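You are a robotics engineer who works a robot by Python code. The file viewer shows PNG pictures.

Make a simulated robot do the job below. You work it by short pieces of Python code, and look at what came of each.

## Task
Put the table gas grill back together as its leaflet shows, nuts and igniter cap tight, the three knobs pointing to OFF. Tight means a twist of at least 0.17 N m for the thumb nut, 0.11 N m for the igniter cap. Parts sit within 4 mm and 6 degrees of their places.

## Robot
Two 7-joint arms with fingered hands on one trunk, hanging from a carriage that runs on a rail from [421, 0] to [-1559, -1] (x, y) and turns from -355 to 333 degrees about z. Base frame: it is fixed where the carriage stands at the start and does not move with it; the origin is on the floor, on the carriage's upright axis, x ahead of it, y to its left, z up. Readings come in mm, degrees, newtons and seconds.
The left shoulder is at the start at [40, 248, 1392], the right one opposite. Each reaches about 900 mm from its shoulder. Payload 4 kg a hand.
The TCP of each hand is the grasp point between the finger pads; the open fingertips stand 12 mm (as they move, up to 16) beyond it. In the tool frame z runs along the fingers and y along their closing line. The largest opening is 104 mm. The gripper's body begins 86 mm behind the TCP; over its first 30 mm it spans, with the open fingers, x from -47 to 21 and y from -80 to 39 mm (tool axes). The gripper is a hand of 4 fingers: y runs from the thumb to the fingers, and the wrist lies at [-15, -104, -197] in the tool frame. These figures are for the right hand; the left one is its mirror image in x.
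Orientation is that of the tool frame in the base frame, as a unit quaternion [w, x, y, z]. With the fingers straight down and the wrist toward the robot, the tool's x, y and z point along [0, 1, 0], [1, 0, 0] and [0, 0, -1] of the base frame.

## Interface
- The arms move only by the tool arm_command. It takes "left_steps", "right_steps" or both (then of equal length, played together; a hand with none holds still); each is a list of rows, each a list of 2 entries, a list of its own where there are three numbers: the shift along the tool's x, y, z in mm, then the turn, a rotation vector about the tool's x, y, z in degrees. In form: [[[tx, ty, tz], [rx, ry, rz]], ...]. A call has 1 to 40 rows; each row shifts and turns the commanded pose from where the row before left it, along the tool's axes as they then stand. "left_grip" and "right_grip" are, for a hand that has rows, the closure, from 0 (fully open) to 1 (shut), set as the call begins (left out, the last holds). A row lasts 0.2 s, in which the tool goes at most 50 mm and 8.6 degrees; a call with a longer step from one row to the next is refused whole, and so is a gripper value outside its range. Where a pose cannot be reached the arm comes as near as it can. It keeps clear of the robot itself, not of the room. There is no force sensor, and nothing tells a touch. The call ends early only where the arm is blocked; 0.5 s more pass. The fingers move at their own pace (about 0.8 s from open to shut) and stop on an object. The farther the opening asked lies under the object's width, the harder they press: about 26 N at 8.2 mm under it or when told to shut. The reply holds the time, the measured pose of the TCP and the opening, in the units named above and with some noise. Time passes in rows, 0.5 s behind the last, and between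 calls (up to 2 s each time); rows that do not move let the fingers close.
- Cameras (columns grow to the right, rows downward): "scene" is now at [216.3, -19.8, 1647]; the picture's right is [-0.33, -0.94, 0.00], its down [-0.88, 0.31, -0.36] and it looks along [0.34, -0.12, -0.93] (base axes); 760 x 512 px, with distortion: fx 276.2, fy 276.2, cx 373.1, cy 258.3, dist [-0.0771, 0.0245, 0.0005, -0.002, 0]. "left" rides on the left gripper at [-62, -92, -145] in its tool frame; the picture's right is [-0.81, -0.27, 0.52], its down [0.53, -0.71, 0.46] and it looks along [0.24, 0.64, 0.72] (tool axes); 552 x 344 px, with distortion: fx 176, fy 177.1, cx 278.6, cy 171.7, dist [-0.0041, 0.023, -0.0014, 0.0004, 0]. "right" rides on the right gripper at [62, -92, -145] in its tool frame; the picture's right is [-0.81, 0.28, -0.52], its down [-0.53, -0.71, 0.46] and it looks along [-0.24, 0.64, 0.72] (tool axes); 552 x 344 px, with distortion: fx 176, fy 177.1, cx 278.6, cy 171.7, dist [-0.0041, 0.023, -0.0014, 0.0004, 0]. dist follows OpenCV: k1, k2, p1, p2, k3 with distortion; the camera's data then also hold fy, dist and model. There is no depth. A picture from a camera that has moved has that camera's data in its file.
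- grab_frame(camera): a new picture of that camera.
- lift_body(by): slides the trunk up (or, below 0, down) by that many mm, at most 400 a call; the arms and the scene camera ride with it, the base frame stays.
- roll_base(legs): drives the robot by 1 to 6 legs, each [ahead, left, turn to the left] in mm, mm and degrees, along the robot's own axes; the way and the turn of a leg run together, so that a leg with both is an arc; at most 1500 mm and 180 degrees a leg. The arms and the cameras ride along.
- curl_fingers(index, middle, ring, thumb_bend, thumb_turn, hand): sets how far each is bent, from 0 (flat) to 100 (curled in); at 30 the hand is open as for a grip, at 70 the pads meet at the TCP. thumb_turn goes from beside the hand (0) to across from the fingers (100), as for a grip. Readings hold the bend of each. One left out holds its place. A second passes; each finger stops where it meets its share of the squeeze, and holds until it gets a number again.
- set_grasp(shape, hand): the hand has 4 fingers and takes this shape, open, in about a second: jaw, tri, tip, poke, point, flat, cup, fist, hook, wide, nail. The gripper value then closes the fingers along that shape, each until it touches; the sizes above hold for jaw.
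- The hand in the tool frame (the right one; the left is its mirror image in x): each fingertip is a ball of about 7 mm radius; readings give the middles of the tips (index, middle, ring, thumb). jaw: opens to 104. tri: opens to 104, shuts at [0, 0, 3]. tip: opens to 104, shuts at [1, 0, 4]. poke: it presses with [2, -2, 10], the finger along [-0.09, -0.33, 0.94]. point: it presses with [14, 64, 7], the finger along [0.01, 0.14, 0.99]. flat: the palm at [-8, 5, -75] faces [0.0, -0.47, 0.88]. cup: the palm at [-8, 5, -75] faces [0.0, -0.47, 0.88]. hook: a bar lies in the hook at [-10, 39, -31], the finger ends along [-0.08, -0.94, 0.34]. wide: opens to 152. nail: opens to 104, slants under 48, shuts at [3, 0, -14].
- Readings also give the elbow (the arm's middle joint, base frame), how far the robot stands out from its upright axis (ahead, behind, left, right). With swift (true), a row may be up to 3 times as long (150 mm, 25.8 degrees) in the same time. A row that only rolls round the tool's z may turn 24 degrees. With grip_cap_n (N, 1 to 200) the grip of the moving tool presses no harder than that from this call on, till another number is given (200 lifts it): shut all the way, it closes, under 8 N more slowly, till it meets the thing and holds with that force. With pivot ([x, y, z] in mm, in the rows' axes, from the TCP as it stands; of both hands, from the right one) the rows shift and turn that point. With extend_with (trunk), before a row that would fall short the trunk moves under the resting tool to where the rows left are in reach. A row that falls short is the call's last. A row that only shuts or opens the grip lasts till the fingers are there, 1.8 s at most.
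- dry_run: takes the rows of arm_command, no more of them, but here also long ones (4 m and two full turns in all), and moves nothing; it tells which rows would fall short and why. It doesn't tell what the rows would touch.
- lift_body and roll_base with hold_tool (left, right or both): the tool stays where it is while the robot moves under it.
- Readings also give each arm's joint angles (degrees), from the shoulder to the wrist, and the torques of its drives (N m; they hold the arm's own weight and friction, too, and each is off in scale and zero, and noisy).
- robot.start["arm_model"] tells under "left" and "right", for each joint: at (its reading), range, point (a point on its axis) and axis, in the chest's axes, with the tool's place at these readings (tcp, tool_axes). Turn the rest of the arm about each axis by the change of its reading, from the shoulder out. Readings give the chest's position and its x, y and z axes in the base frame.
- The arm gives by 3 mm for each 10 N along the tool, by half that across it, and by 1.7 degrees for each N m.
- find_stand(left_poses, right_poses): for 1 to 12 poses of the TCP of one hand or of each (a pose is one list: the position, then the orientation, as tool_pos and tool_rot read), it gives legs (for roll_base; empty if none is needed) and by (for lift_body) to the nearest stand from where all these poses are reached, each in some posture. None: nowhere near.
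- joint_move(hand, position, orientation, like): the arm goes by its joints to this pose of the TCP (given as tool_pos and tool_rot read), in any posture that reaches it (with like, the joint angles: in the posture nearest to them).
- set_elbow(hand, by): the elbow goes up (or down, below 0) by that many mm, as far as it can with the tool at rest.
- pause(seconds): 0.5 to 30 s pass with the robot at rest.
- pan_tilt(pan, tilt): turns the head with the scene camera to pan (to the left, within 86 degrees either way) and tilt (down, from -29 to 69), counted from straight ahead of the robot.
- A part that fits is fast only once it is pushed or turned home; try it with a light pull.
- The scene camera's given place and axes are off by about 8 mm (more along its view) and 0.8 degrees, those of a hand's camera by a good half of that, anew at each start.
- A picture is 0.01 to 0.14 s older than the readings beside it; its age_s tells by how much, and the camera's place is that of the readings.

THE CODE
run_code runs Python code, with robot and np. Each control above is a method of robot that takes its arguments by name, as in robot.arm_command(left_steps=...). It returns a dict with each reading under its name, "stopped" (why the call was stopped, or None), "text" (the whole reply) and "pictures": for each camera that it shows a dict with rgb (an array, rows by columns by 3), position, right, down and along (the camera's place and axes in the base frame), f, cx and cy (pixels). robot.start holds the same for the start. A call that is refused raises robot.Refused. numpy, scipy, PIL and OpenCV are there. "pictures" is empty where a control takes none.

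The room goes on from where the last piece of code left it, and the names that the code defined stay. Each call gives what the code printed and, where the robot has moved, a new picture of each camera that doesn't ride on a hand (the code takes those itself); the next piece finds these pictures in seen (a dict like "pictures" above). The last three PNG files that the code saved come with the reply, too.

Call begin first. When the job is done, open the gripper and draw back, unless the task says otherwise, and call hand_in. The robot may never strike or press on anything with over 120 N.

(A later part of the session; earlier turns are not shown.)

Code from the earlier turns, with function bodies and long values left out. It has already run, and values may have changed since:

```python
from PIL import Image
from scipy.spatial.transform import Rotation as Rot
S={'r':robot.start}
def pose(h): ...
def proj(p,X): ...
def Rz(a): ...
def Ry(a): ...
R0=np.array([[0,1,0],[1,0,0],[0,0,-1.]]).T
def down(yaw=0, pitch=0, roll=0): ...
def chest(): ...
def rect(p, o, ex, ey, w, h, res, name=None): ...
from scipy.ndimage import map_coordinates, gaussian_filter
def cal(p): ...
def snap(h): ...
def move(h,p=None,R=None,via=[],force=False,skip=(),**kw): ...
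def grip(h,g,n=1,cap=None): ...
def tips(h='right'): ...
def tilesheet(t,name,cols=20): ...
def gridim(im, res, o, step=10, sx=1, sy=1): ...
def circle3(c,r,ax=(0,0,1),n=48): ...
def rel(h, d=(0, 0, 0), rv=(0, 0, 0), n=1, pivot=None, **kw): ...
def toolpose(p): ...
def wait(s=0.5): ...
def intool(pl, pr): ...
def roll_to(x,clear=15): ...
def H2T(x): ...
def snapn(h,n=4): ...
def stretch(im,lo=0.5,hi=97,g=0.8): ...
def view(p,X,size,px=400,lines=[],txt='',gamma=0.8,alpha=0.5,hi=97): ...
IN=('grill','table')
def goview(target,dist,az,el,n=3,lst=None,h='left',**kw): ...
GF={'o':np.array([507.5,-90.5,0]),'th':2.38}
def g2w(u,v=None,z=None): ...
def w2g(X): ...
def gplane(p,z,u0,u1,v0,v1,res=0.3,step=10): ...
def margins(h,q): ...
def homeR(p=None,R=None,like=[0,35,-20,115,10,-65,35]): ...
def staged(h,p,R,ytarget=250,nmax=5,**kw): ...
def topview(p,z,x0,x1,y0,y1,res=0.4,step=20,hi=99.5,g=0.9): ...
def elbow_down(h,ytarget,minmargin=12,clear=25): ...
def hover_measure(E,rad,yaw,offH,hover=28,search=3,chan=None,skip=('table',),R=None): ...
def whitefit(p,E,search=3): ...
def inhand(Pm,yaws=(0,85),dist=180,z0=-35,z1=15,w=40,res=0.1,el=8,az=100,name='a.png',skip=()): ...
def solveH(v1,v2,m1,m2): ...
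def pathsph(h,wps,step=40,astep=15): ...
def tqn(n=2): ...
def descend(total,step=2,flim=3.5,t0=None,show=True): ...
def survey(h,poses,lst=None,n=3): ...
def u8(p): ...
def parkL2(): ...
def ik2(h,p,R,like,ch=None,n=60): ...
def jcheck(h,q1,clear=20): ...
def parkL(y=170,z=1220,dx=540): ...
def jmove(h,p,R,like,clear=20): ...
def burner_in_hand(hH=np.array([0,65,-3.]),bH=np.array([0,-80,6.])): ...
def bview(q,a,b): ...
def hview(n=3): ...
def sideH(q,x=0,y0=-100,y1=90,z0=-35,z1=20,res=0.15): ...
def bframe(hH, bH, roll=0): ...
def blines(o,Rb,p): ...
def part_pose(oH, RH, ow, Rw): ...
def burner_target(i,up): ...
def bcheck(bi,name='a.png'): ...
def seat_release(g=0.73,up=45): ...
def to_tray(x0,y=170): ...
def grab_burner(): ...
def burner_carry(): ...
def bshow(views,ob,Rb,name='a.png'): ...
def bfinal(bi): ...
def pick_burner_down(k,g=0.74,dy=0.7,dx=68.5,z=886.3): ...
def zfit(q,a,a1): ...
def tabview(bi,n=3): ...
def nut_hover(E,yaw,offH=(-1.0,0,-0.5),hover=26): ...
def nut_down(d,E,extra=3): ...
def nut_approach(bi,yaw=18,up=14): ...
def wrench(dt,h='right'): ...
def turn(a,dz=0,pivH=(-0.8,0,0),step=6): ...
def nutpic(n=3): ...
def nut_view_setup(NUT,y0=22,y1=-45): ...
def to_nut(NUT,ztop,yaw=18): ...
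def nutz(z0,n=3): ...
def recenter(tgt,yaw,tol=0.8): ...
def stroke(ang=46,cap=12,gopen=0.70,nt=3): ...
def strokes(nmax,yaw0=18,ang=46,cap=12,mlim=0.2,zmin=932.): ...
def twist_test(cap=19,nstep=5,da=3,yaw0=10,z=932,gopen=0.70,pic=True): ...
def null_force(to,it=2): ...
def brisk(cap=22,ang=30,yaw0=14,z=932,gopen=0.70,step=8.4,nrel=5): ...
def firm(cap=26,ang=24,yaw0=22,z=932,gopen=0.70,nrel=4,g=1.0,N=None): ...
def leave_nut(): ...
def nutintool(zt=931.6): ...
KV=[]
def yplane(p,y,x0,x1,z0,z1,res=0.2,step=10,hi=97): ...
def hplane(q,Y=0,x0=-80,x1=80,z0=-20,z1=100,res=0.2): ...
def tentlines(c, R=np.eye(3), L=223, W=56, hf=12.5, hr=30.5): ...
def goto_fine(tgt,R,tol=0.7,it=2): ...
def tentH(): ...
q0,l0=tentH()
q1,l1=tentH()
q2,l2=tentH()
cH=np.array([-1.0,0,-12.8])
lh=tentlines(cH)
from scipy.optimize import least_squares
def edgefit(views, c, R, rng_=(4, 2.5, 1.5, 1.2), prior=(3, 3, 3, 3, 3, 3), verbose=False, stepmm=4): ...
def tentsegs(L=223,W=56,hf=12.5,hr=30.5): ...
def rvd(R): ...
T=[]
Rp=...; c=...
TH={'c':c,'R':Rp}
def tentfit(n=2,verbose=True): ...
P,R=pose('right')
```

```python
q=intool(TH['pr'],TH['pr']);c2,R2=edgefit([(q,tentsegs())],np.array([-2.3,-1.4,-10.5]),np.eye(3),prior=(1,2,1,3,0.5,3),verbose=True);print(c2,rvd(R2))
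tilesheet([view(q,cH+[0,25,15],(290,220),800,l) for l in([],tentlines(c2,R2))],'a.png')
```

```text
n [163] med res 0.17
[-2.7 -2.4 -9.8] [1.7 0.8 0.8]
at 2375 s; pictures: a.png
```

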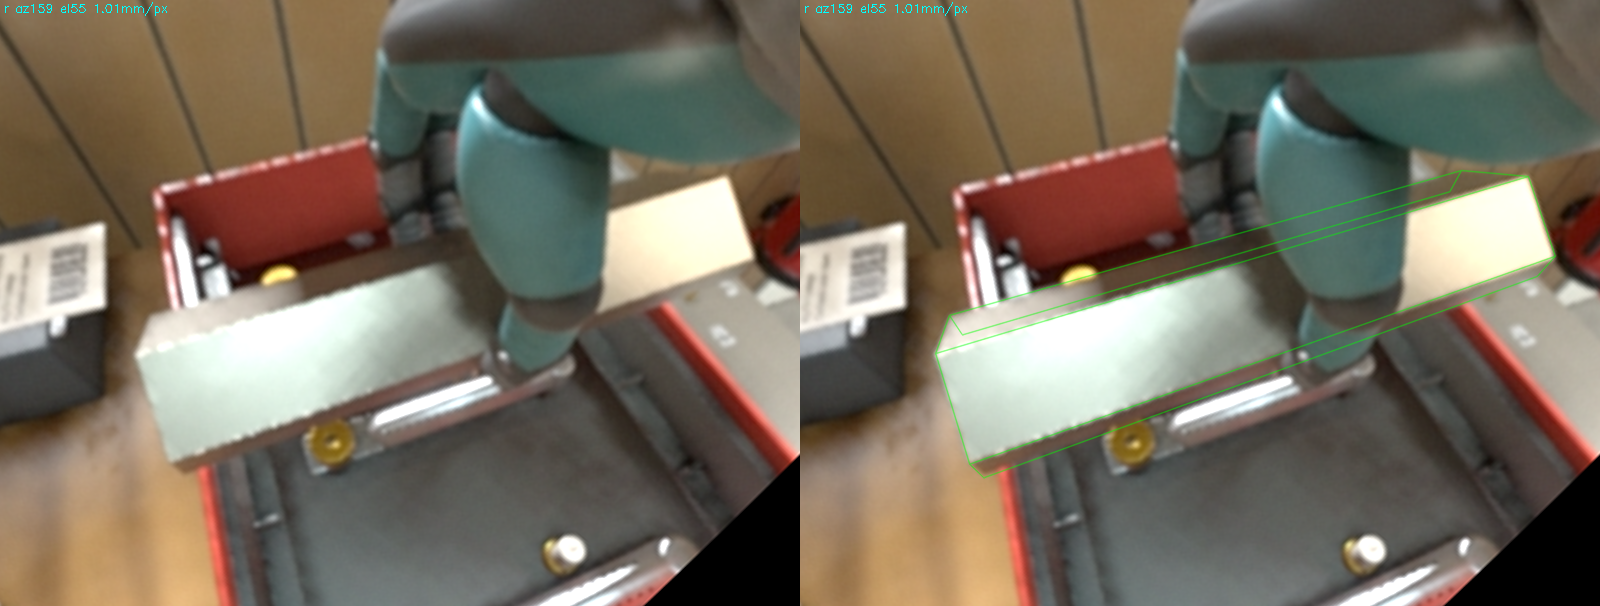

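```python
TH['c0']=np.array([-2.0,-1.5,-11.]);TH['R0']=np.eye(3)
def tentfit(n=2,verbose=True,useleft=None):
    wait();pr=cal(snapn('right',n));q=intool(pr,pr);c,Rp=edgefit([(q,tentsegs())],TH['c0'],TH['R0'],rng_=(4,2.5,1.5,1.2),prior=(1,2,0.7,3,0.4,3));TH['c'],TH['R'],TH['pr']=c,Rp,pr
    P,Rm=toolpose(pr);A=Rm@R0.T;TH['cw'],TH['Rw']=P+A@c,A@Rp
    if verbose: print('tent in H',c,rvd(Rp),'| grill frame',w2g(TH['cw']),rvd(Rz(-GF['th'])@TH['Rw']))
    return pr
def baylines(bi):
    u=116.4*bi;o=[]
    for v,z in((-36,930),(-21.5,930),(177.5,930),(192.5,930),(-36,966),(192.5,966),(-43,980.5),(199,980.5)): o.append((np.array([g2w(u+t,v,z) for t in np.linspace(-58,58,8)]),(255,255,0)))
    for s in(-31.5,31.5):
        for v0,v1 in((-36,-24),(180,192.5)): o.append((np.array([g2w(u+s,v0,930),g2w(u+s,v0,938),g2w(u+s,v1,938),g2w(u+s,v1,930),g2w(u+s,v0,930)]),(255,0,255)))
    return o
def tentpose(bi,z,du=0,dv=0,lean=0):
    Rw=Rz(GF['th'])@Ry(-lean);ow=g2w(116.4*bi+du-28,78.2+dv,z)+Rw@np.array([28,0,0.])
    return part_pose(TH['c'],TH['R'],ow,Rw)
tentfit();pT,RT=tentpose(0,990);move('right',pT+[0,0,10],RT,skip=('grill',),step=20,quiet=True)
so=pathsph('right',[tentpose(0,930)]);so=np.vstack([so]+[np.r_[g2w(0,v,z),32][None] for v in(100,130,160) for z in(960,1010)])
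for az,dist in((30,200),(50,210),(70,220),(150,220)):
    p=goview(g2w(0,190,955),dist,az,62,so=so,daz=15,delv=10,tries=2500)
    if p is not None: break
print(w2g(p['position']))
move('right',pT,RT,skip=('grill',),step=10,quiet=True);goto_fine(pT,RT);pr=tentfit();pl=cal(snapn('left',3))
ln=tentlines(TH['cw'],TH['Rw'])+baylines(0)
tilesheet([view(pr,g2w(0,95,975),(330,240),900,ln),view(pl,g2w(0,185,965),(150,109),900,ln)],'a.png')
```

```text
tent in H [-2.6 -2.3 -9.8] [1.7 0.7 0.8] | grill frame [  -8.4   78.5 1040.6] [1.5 0.8 0.7]
[  55.6  226.6 1144.3]
tent in H [-2.9 -0.7 -9.7] [1.5 0.9 0.5] | grill frame [  0.5  79.3 989.5] [-0.3  0.6 -0.3]
at 2384 s; pictures: scene, a.png
```

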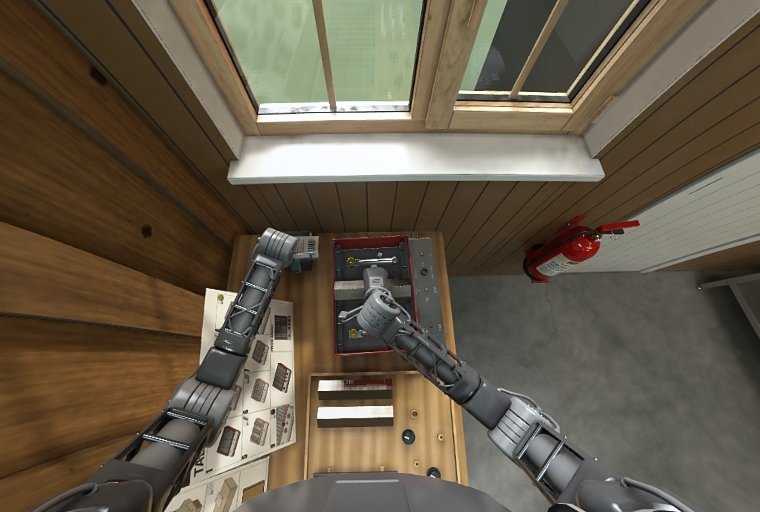

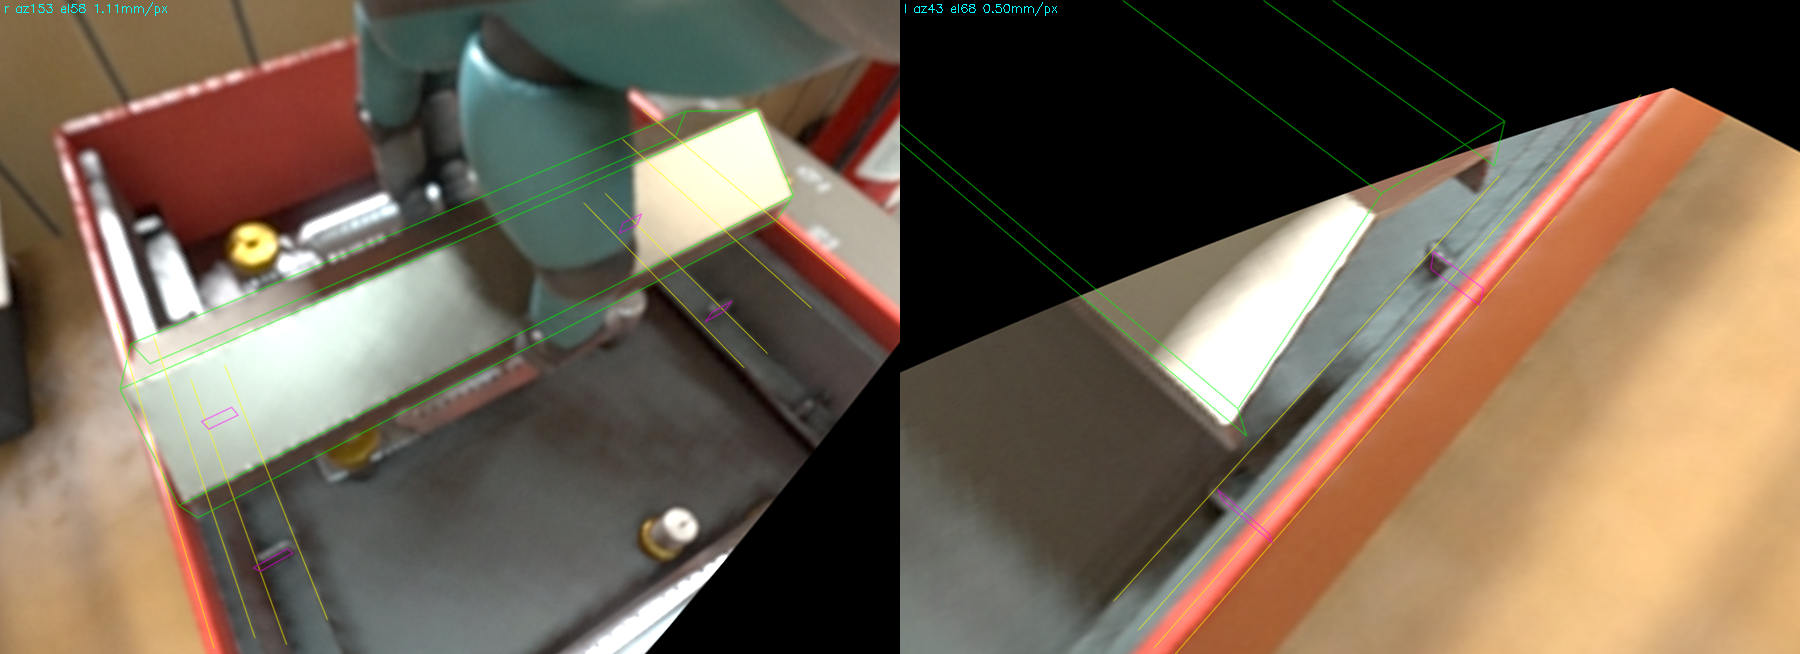

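```python
def marks():
    return [(circle3(g2w(u,143.3,932),12),(0,255,255)) for u in(-116.4,-0.6,115.4)]+[(circle3(g2w(u+21,48,926),4.5),(0,255,255)) for u in(-116.4,0,116.4)]
rel('right',[0,0,-17],n=3);pr=tentfit(3);pl=cal(snapn('left',4))
ln=tentlines(TH['cw'],TH['Rw'])+baylines(0)+marks()
tilesheet([view(pr,g2w(0,95,960),(330,260),900,ln),view(pl,g2w(0,185,965),(150,118),900,ln)],'a.png')
```

```text
tent in H [-2.5 -1.1 -9.6] [2.  0.1 0.9] | grill frame [ -0.1  79.8 972.5] [ 0.1 -0.2  0.2]
at 2386 s; pictures: scene, a.png
```

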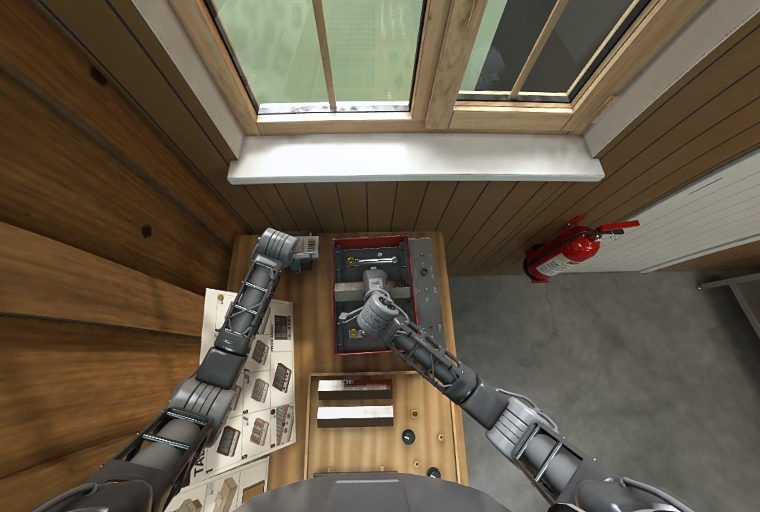

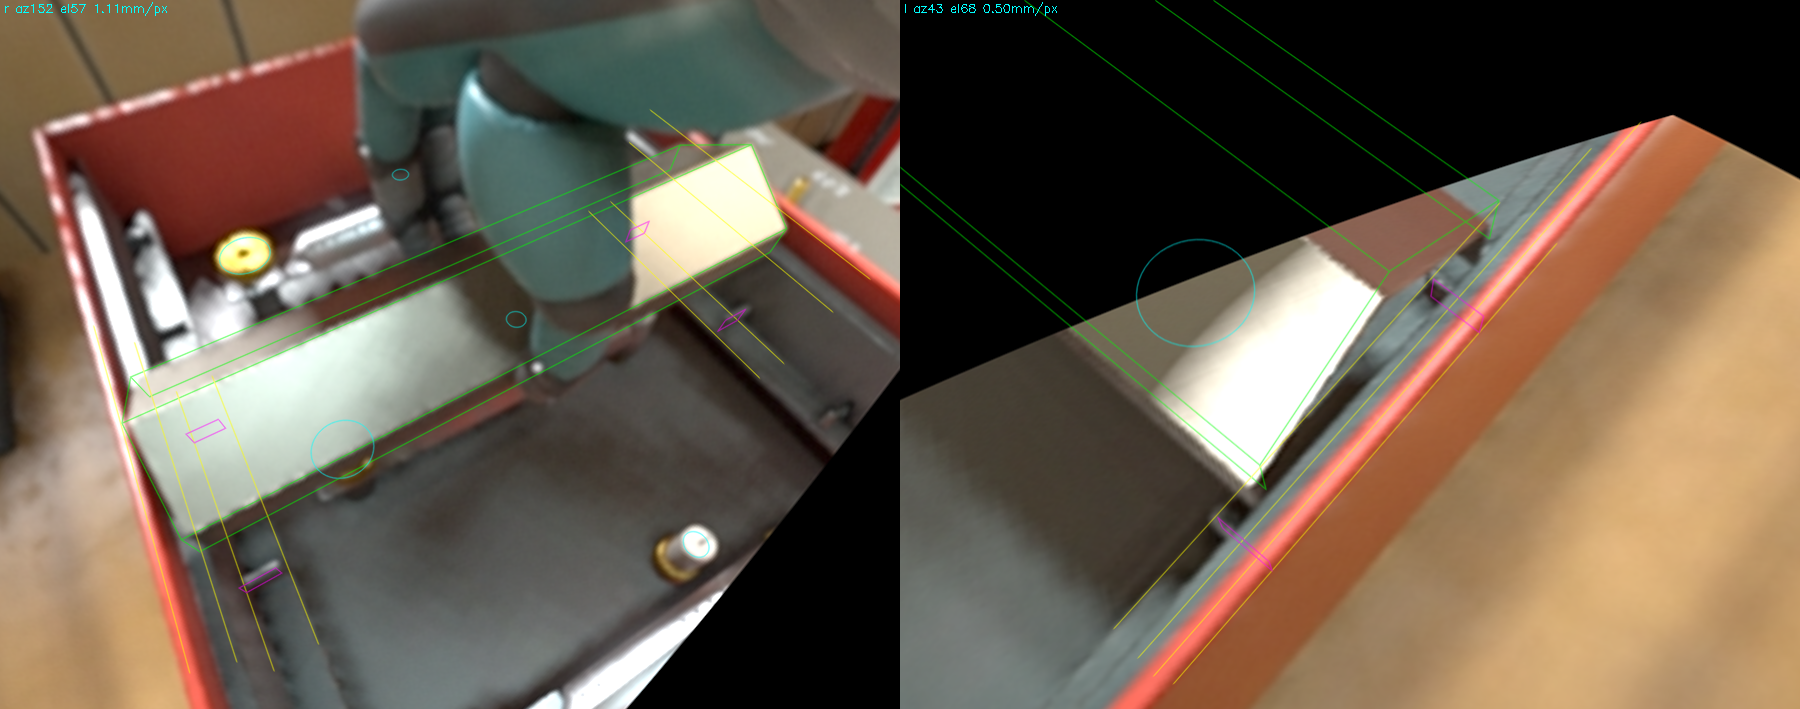

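```python
p=goview(g2w(0,180,985),200,25,66,so=so,daz=20,delv=8,tries=3000,pix=((385,430),(140,200)));print(w2g(p['position']))
def endsegs(L=223,W=56,hf=12.5,hr=30.5,back=45):
    e=L/2;w=W/2
    return [([w-1,e,hf+0.6],[1,e,hr-0.6]),([-w+1,e,hf+0.6],[-1,e,hr-0.6]),([0,e-back,hr],[0,e-2,hr]),([w,e-back,hf],[w,e-2,hf]),([-w,e-back,hf],[-w,e-2,hf])]
def tentfit2(n=3,c0=None):
    wait();pr=cal(snapn('right',n));pl=cal(snapn('left',n));qr,ql=intool(pr,pr),intool(pl,pr)
    c,Rp=edgefit([(qr,tentsegs()),(ql,endsegs())],np.array([-1,-2,-12.]) if c0 is None else c0,TH['R'],rng_=(5,3,2,1.3),prior=(2,2,2,3,1,3),verbose=True);TH['c'],TH['R'],TH['pr'],TH['pl']=c,Rp,pr,pl
    P,Rm=toolpose(pr);A=Rm@R0.T;TH['cw'],TH['Rw']=P+A@c,A@Rp
    print('tent in H',c,rvd(Rp),'| grill frame',w2g(TH['cw']),rvd(Rz(-GF['th'])@TH['Rw']));return pr,pl
def showtent(bi,name='a.png'):
    ln=tentlines(TH['cw'],TH['Rw'])+baylines(bi)+marks();z=w2g(TH['cw'])[2]
    tilesheet([view(TH['pr'],g2w(116.4*bi,95,z),(330,260),900,ln),view(TH['pl'],g2w(116.4*bi,180,z),(150,118),900,ln)],name)
tentfit2();showtent(0)
```

```text
[  54.5  202.7 1174.8]
n [169, 57] med res 0.27
tent in H [ -1.3  -0.4 -11. ] [ 0.1 -0.7  0.2] | grill frame [  1.9  79.6 971.6] [-1.8 -1.1 -0.6]
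at 2388 s; pictures: scene, a.png
```

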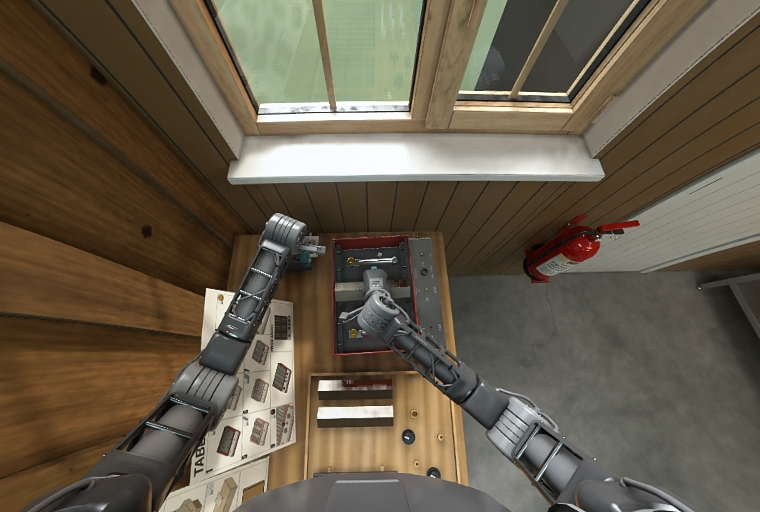

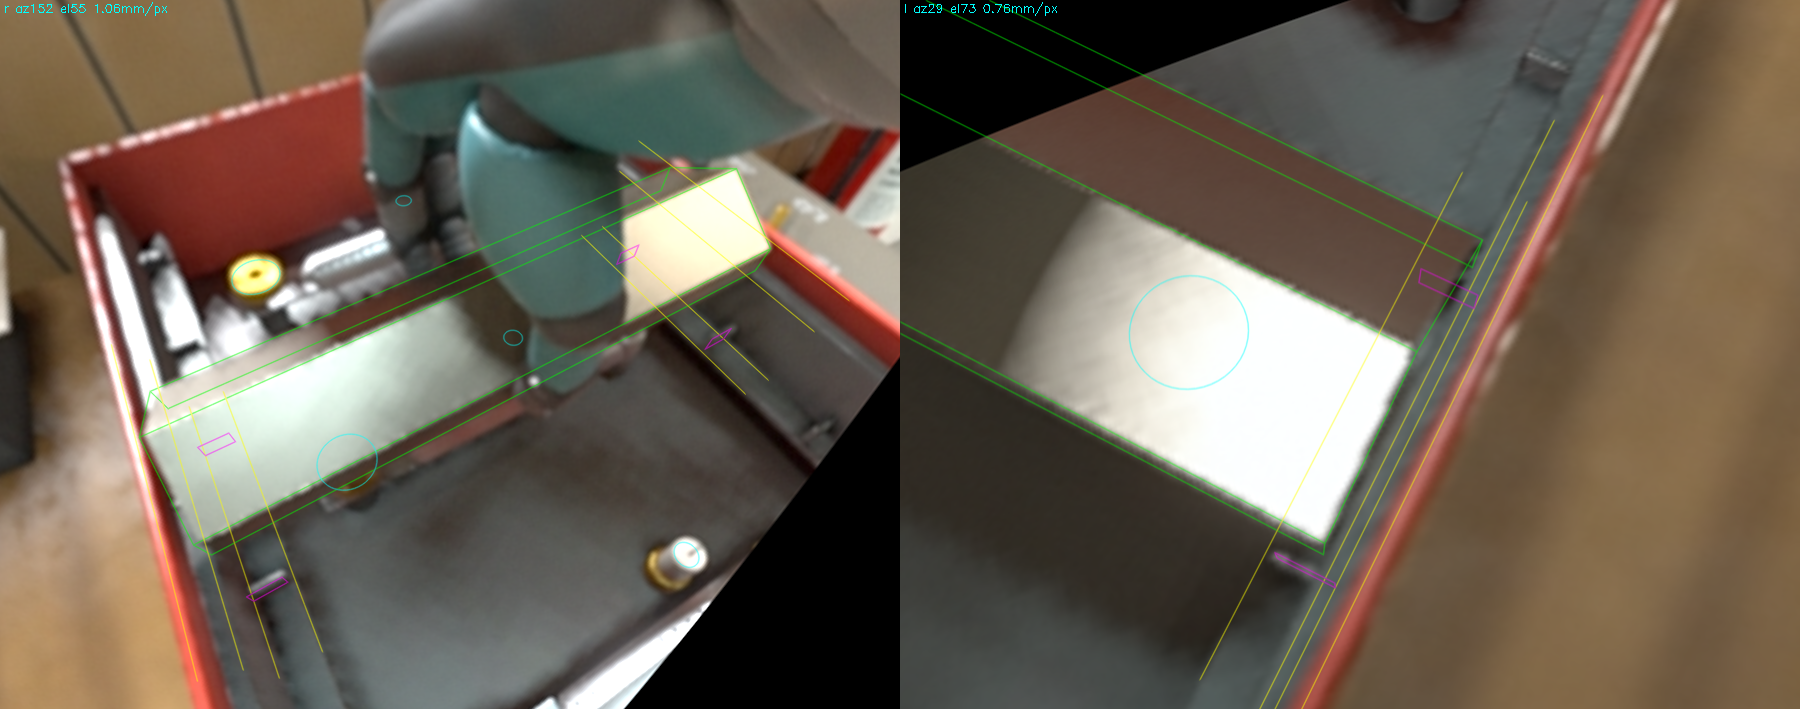

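```python
pl=cal(snapn('left',8))
def gp(p,z,u0,u1,v0,v1,res=0.12,step=5,hi=80): return gridim(stretch(rect(p,g2w(u0,v1,z),Rz(GF['th'])[:,0],-Rz(GF['th'])[:,1],u1-u0,v1-v0,res),hi=hi,g=0.8),res,(u0,v1),step,1,-1)
Image.fromarray(np.vstack([gp(pl,966,-70,100,170,210),gp(pl,980.5,-70,100,170,210)])).save('a.png')
rows=[gp(cal(KV[1]),966,-60,110,170,210),gp(cal(KV[0]),966,-60,110,170,210),gp(cal(KV[1]),966,-60,110,-55,-15),gp(cal(KV[0]),966,-60,110,-55,-15)]
Image.fromarray(np.vstack(rows)).save('b.png');print(w2g(pl['position']))
```

```text
[  53.3  206.6 1167.4]
at 2388 s; pictures: a.png, b.png
```

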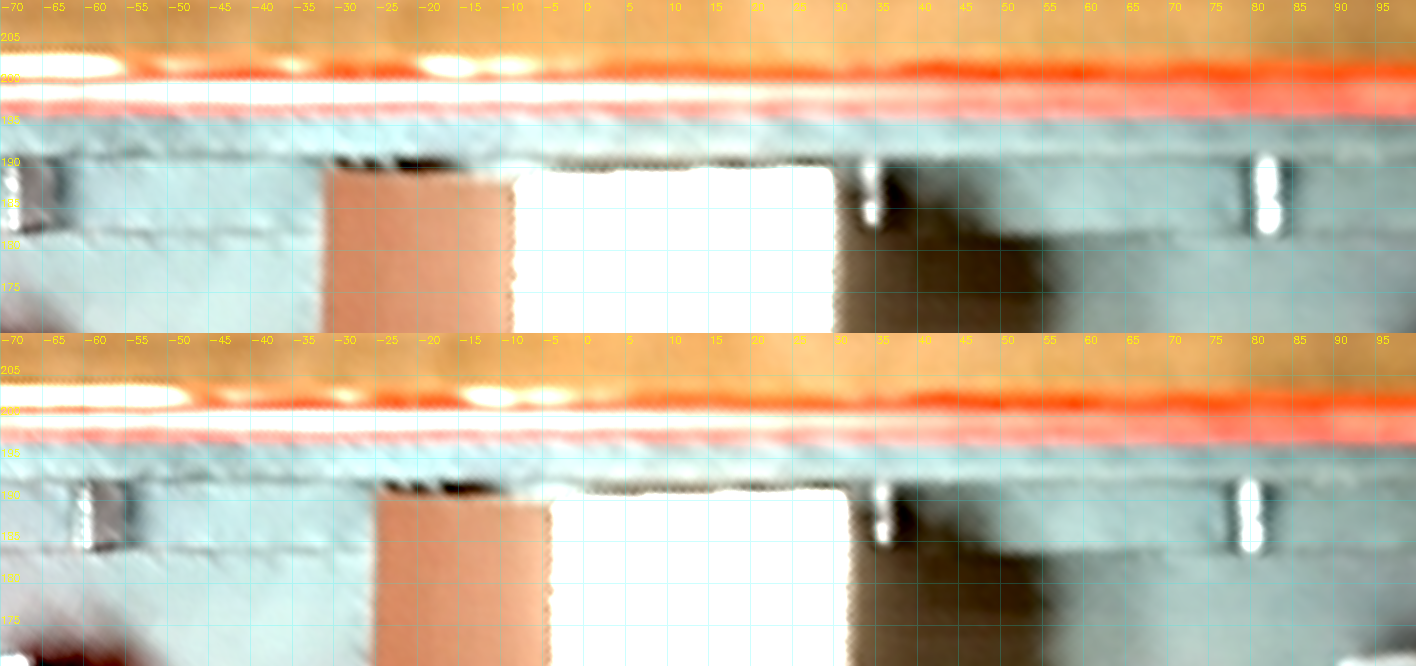

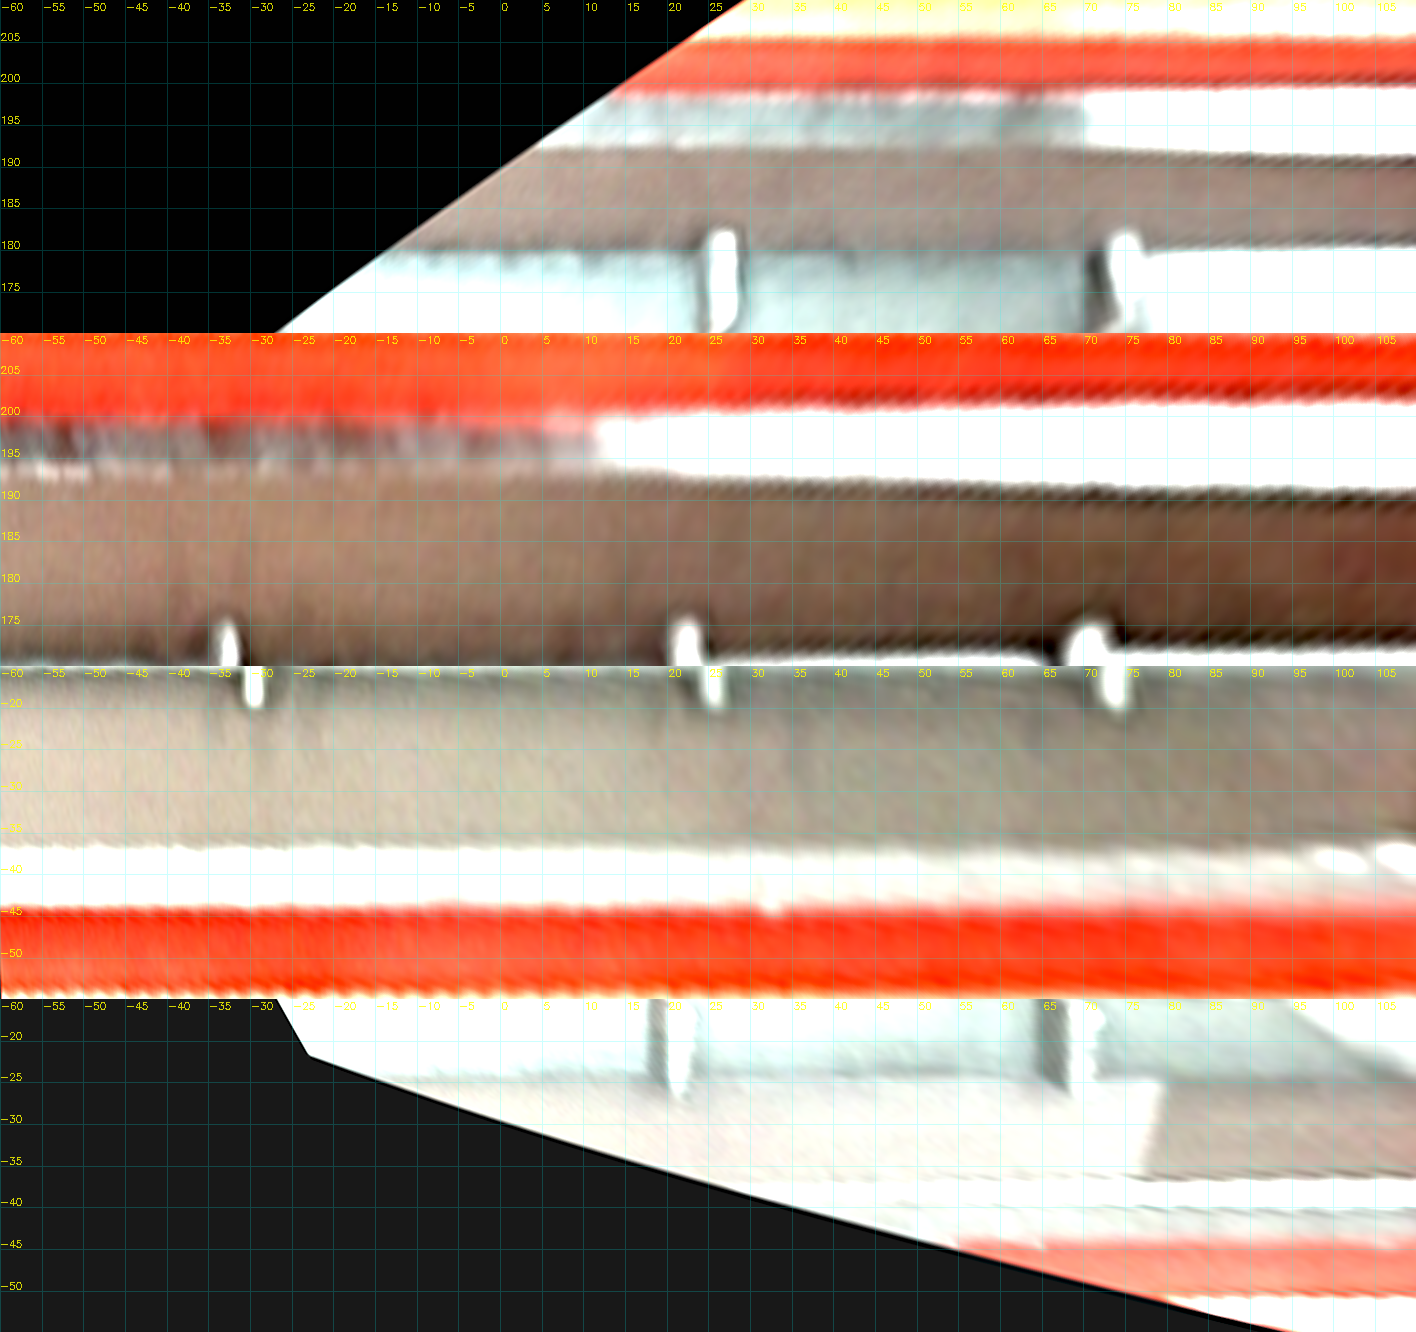

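```python
def tentcorr(bi,dv0=76.9,du0=0,lean=0,gain=0.9,dz=0):
    Rw=Rz(GF['th'])@Ry(-lean);z=w2g(TH['cw'])[2];ow=g2w(116.4*bi+du0-28,dv0,z)+Rw@np.array([28,0,0.]);ow[2]=TH['cw'][2]
    d=(ow-TH['cw'])*gain;rv=rvd(Rw@TH['Rw'].T)*gain;print('corr',d,rv);assert np.linalg.norm(d)<7 and np.linalg.norm(rv)<6
    rel('right',d+[0,0,dz],rv=rv,pivot=H2T(TH['c']))
tentcorr(0);tentfit2();pl=TH['pl']
Image.fromarray(np.vstack([gp(pl,966,-70,100,170,210),gp(pl,980.5,-70,100,170,210)])).save('a.png')
```

```text
corr [-1.7 -2.5  0. ] [1.6 1.  0.6]
n [162, 58] med res 0.22
tent in H [ -1.4  -0.4 -11.1] [ 0.4 -0.6 -0.4] | grill frame [  1.   77.3 972.2] [ 0.  -0.3 -0.5]
at 2389 s; pictures: scene, a.png
```

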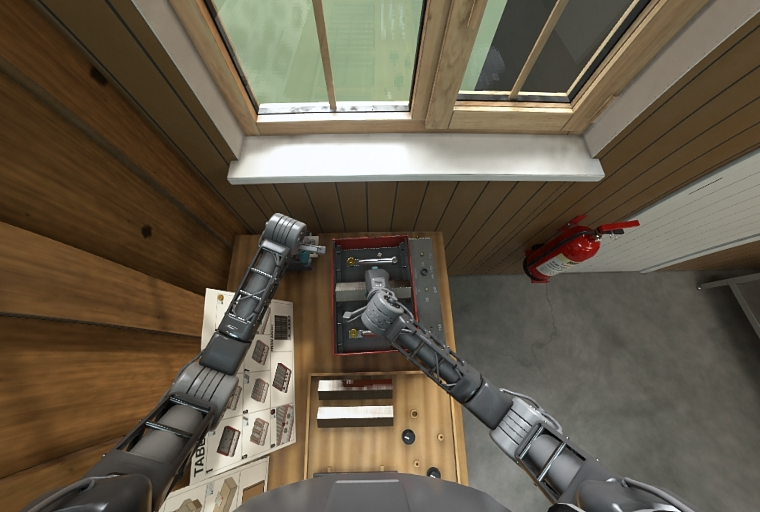

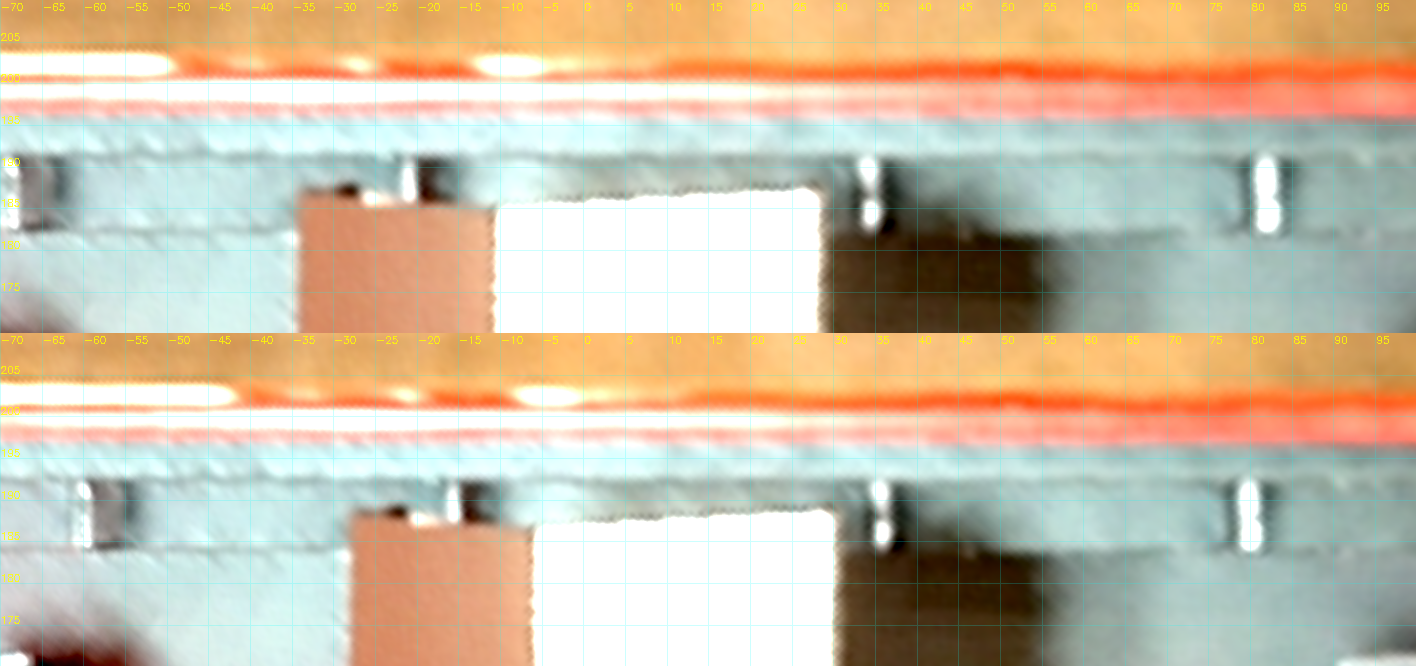

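```python
tentcorr(0,dz=-2);t0=tqn(2);dn,F=descend(12,3,3.5,t0);tentfit2()
assert abs(rvd(TH['R'])[0])<2.5
tentcorr(0,dz=-3);dn,F=descend(11,4,4,t0);tentfit2();showtent(0)
```

```text
corr [-0.9 -0.4  0. ] [-0.   0.3  0.4]
3:z976.9 F[-0.7 -0.2  0.5] | 6:z976.1 F[-0.5 -0.7  0.4] | 9:z970.7 F[-0.6 -0.4  0.1] | 12:z968.3 F[-0.7 -0.6  0.9]
n [160, 60] med res 0.21
tent in H [ -1.7  -1.1 -11.1] [ 0.3 -0.3  0.3] | grill frame [ -1.   76.5 956.9] [-0.1  0.5  0.7]
corr [0.9 0.4 0. ] [ 0.1 -0.4 -0.7]
4:z961.0 F[ 0.3 -0.1 -0.7] | 8:z956.7 F[-0.4 -0.2  0.5] | 11:z953.3 F[-1.  -0.6  0.7]
n [161, 58] med res 0.20
tent in H [ -1.4  -0.7 -11.7] [ 0.4 -0.3 -0.3] | grill frame [ -1.   76.8 941.9] [ 0.1  0.  -0.4]
at 2396 s; pictures: scene, a.png
```

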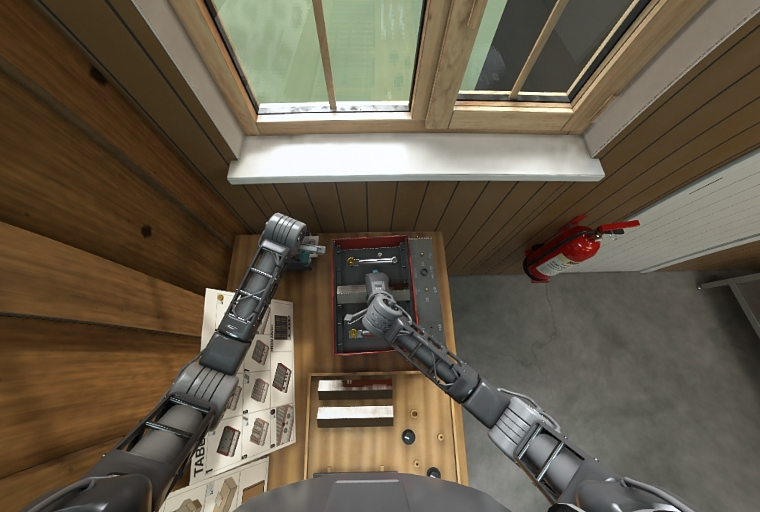

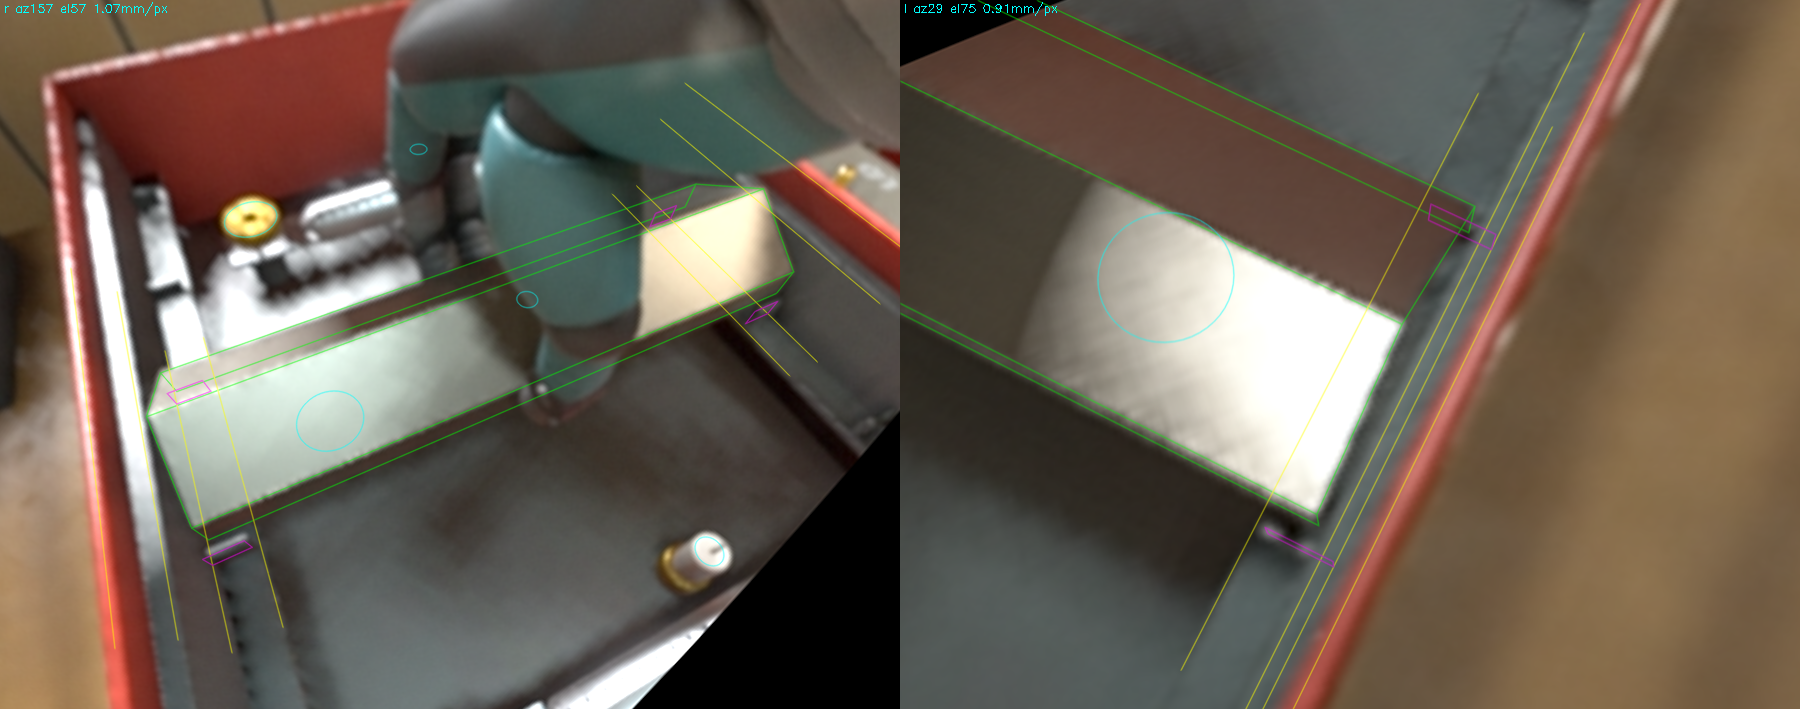

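```python
tentcorr(0,du0=0.3,dz=-2);t0=tqn(2);dn,F=descend(13,2,3.0,t0);tentfit2();showtent(0)
```

```text
corr [1.2 0.2 0. ] [-0.1 -0.   0.3]
2:z950.1 F[-0.6 -0.4  0.4] | 4:z948.2 F[-1.6 -0.6 -0.4] | 6:z946.1 F[-3.4 -0.6  2. ] | 8:z944.2 F[-1.5 -0.9  1.1] | 10:z943.4 F[-3.1 -0.5  1.3] | 12:z942.7 F[-3.1 -0.7  3.4]
n [162, 55] med res 0.26
tent in H [ -1.9  -1.  -11.5] [-0.  -1.  -0.1] | grill frame [  1.   77.2 931.1] [-0.4 -0.6 -0.2]
at 2401 s; pictures: scene, a.png
```

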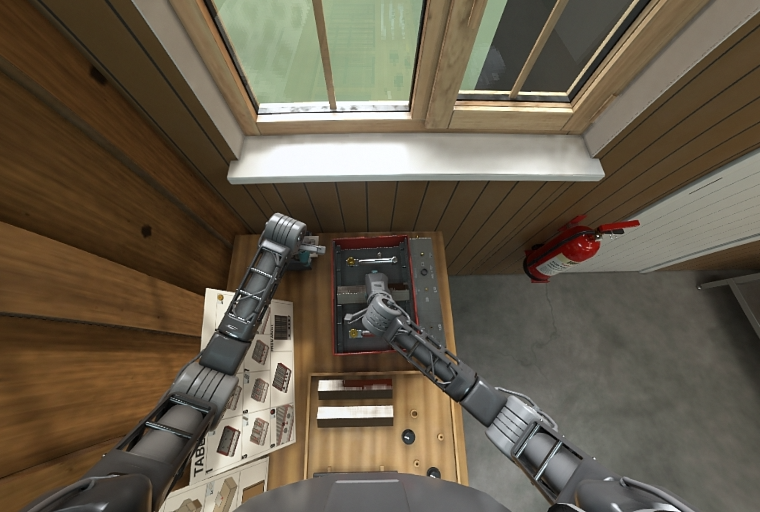

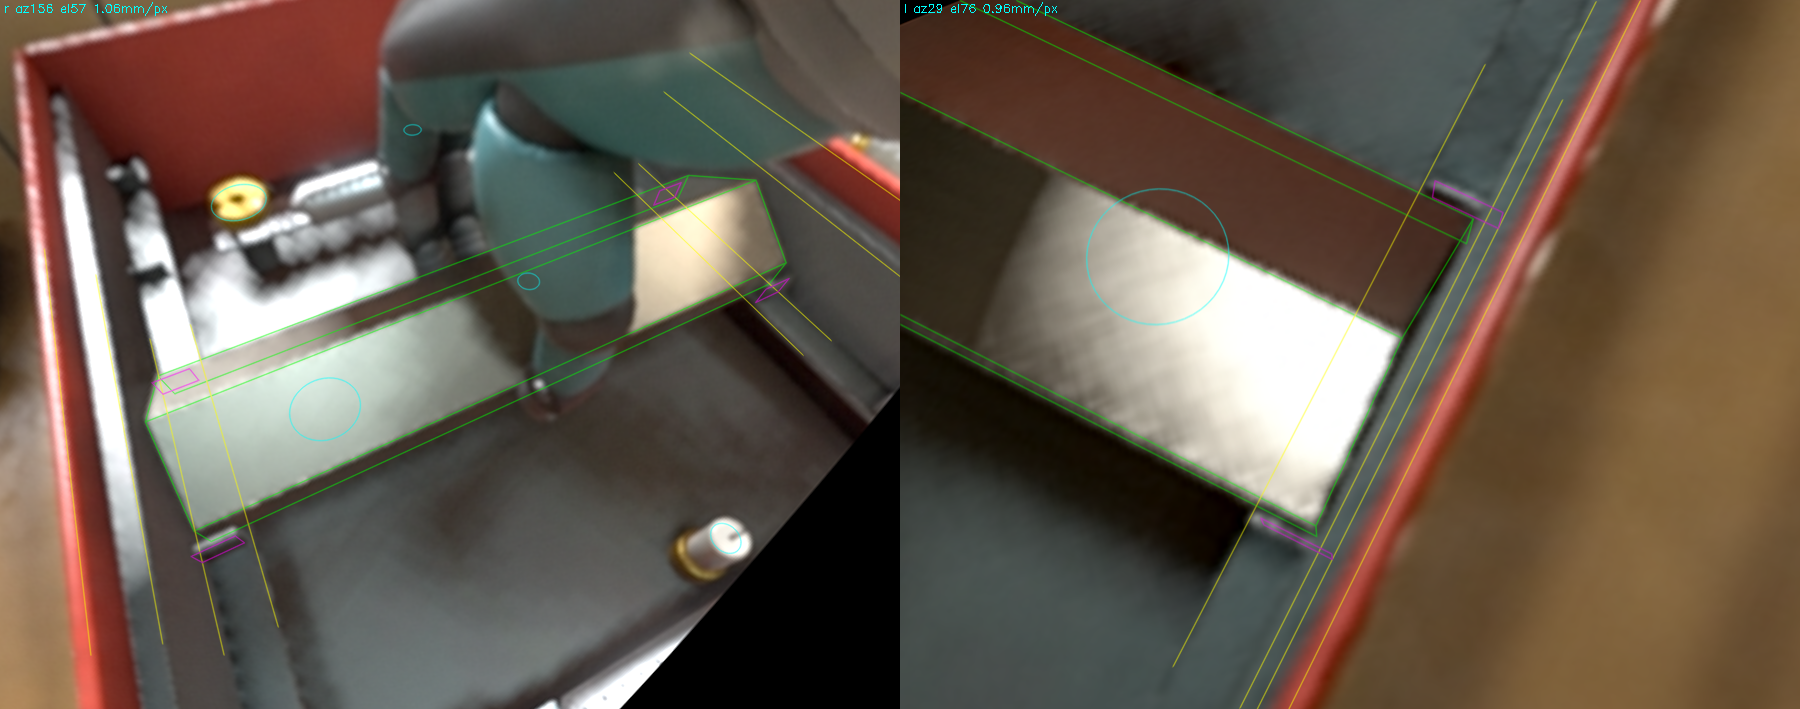

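```python
grip('right',0.37,n=3);rel('right',[0,0,30],n=3);P,R=pose('right');move('right',P+[0,0,45],R,skip=IN,quiet=True);wait()
pr=cal(snapn('right',3));pl=cal(snapn('left',3));TH['pr'],TH['pl']=pr,pl
c,Rw=edgefit([(pr,tentsegs()),(pl,endsegs())],TH['cw'],TH['Rw'],rng_=(3,2,1.3),verbose=True);print(w2g(c),rvd(Rz(-GF['th'])@Rw));TH['cw'],TH['Rw']=c,Rw;showtent(0)
```

```text
n [160, 55] med res 0.16
[  1.6  77.1 930.7] [-0.5 -1.6 -0. ]
at 2405 s; pictures: scene, a.png
```

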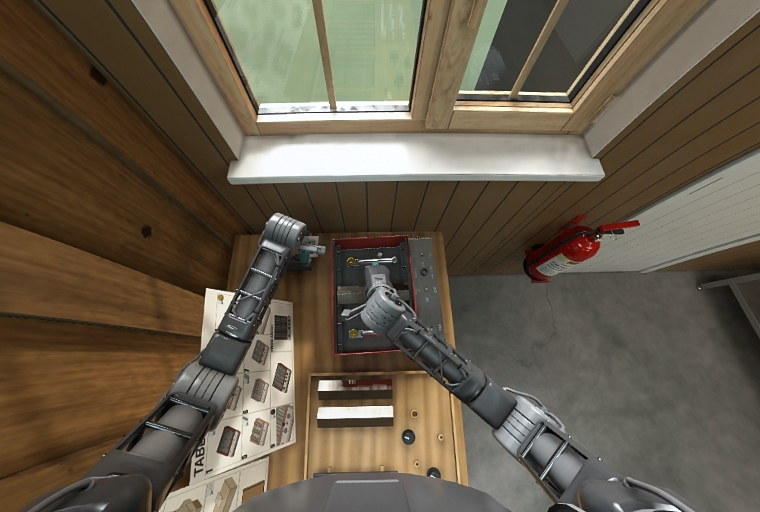

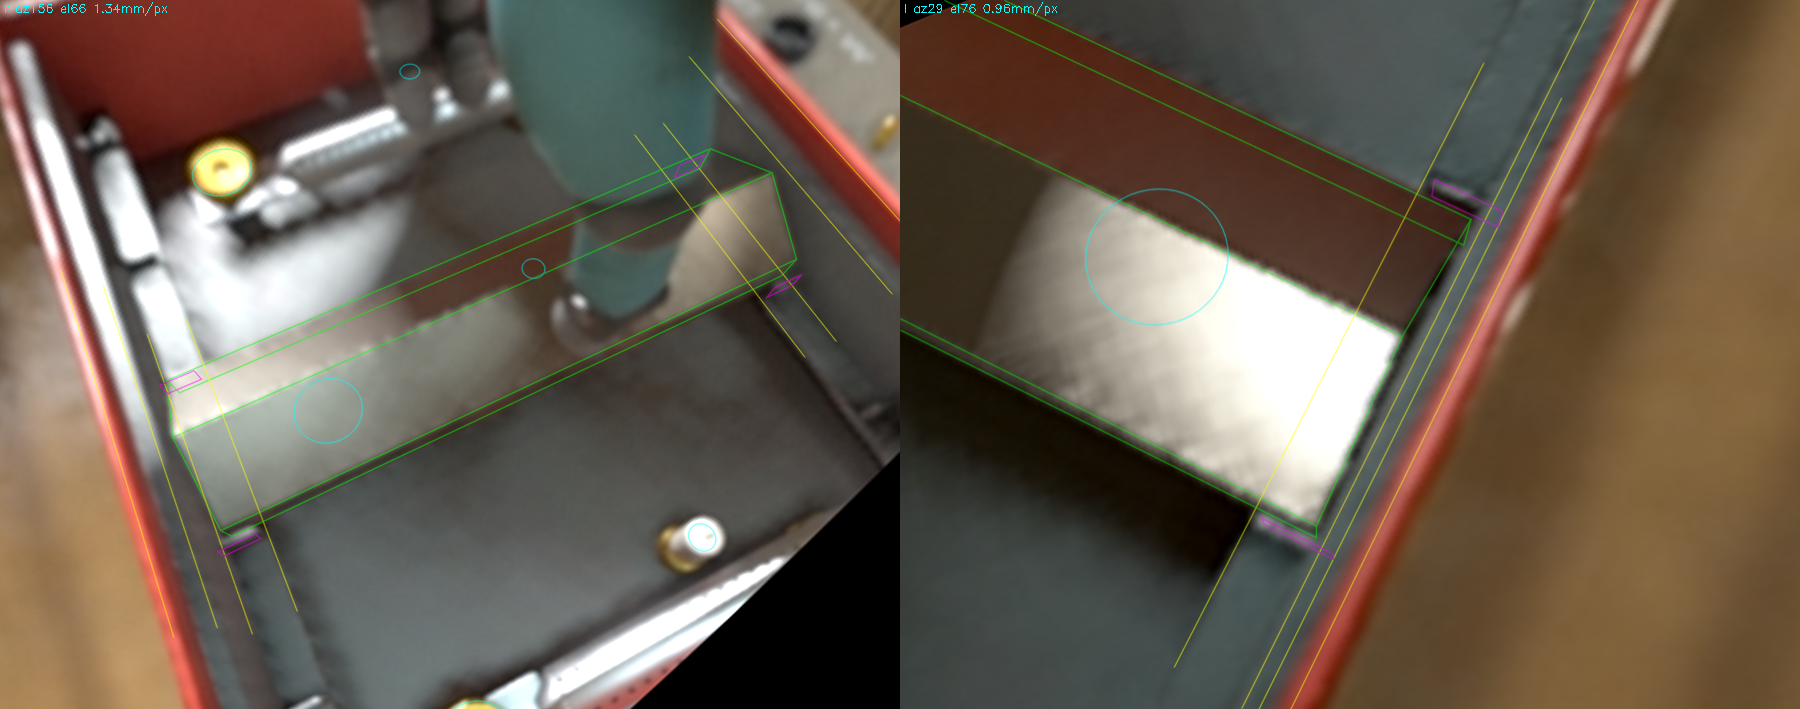

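```python
def back_to(x):
    P,R=pose('right');c=chest()[0];move('right',[c[0]+420,-20,1065],down(0),skip=('grill',),quiet=True)
    if S['r']['right_elbow'][2]>1290: elbow_down('right',260)
    parkL();roll_to(x)
def tent_hover(TC,dx=0.4):
    move('right',[TC[0],TC[1],960],down(0),skip=('table',),quiet=True);move('right',[TC[0],TC[1],915],down(0),skip=('table',),step=15,quiet=True);wait()
    pr=cal(snapn('right',3));c,Rw=edgefit([(pr,tentsegs())],TC,np.eye(3),prior=(3,3,0.2,0.1,0.1,2),verbose=True);print('tent',c,rvd(Rw))
    Image.fromarray(view(pr,c+[0,20,20],(300,220),900,tentlines(c,Rw))).save('a.png');return c,rvd(Rw)[2]
back_to(-260);grip('right',0.39,cap=6);TC,yw=tent_hover(np.array([144,45.5,868.]))
```

```text
left t 2407.3 pos [ 569.   199.4 1089.1] yaw -2.7 z [-0.489, 0.195, -0.85] open 0.0 q [17.8, 13.6, -22.4, 94.4, 9.7, -101.7, 13.6] elb [259.5, 314.3, 1246.0]
left t 2409.5 pos [ 630.4  169.8 1219.5] yaw -4.8 z [0.257, -0.025, -0.966] open 0.0 q [5.6, 17.1, -17.0, 121.3, 2.5, -71.1, 20.4] elb [191.8, 335.4, 1233.8]
chest [-258.8, -0.4, 1540.2]
n [177] med res 0.21
tent [146.9  43.6 867.5] [ 0.  -0.   0.2]
at 2417 s; pictures: scene, a.png
```

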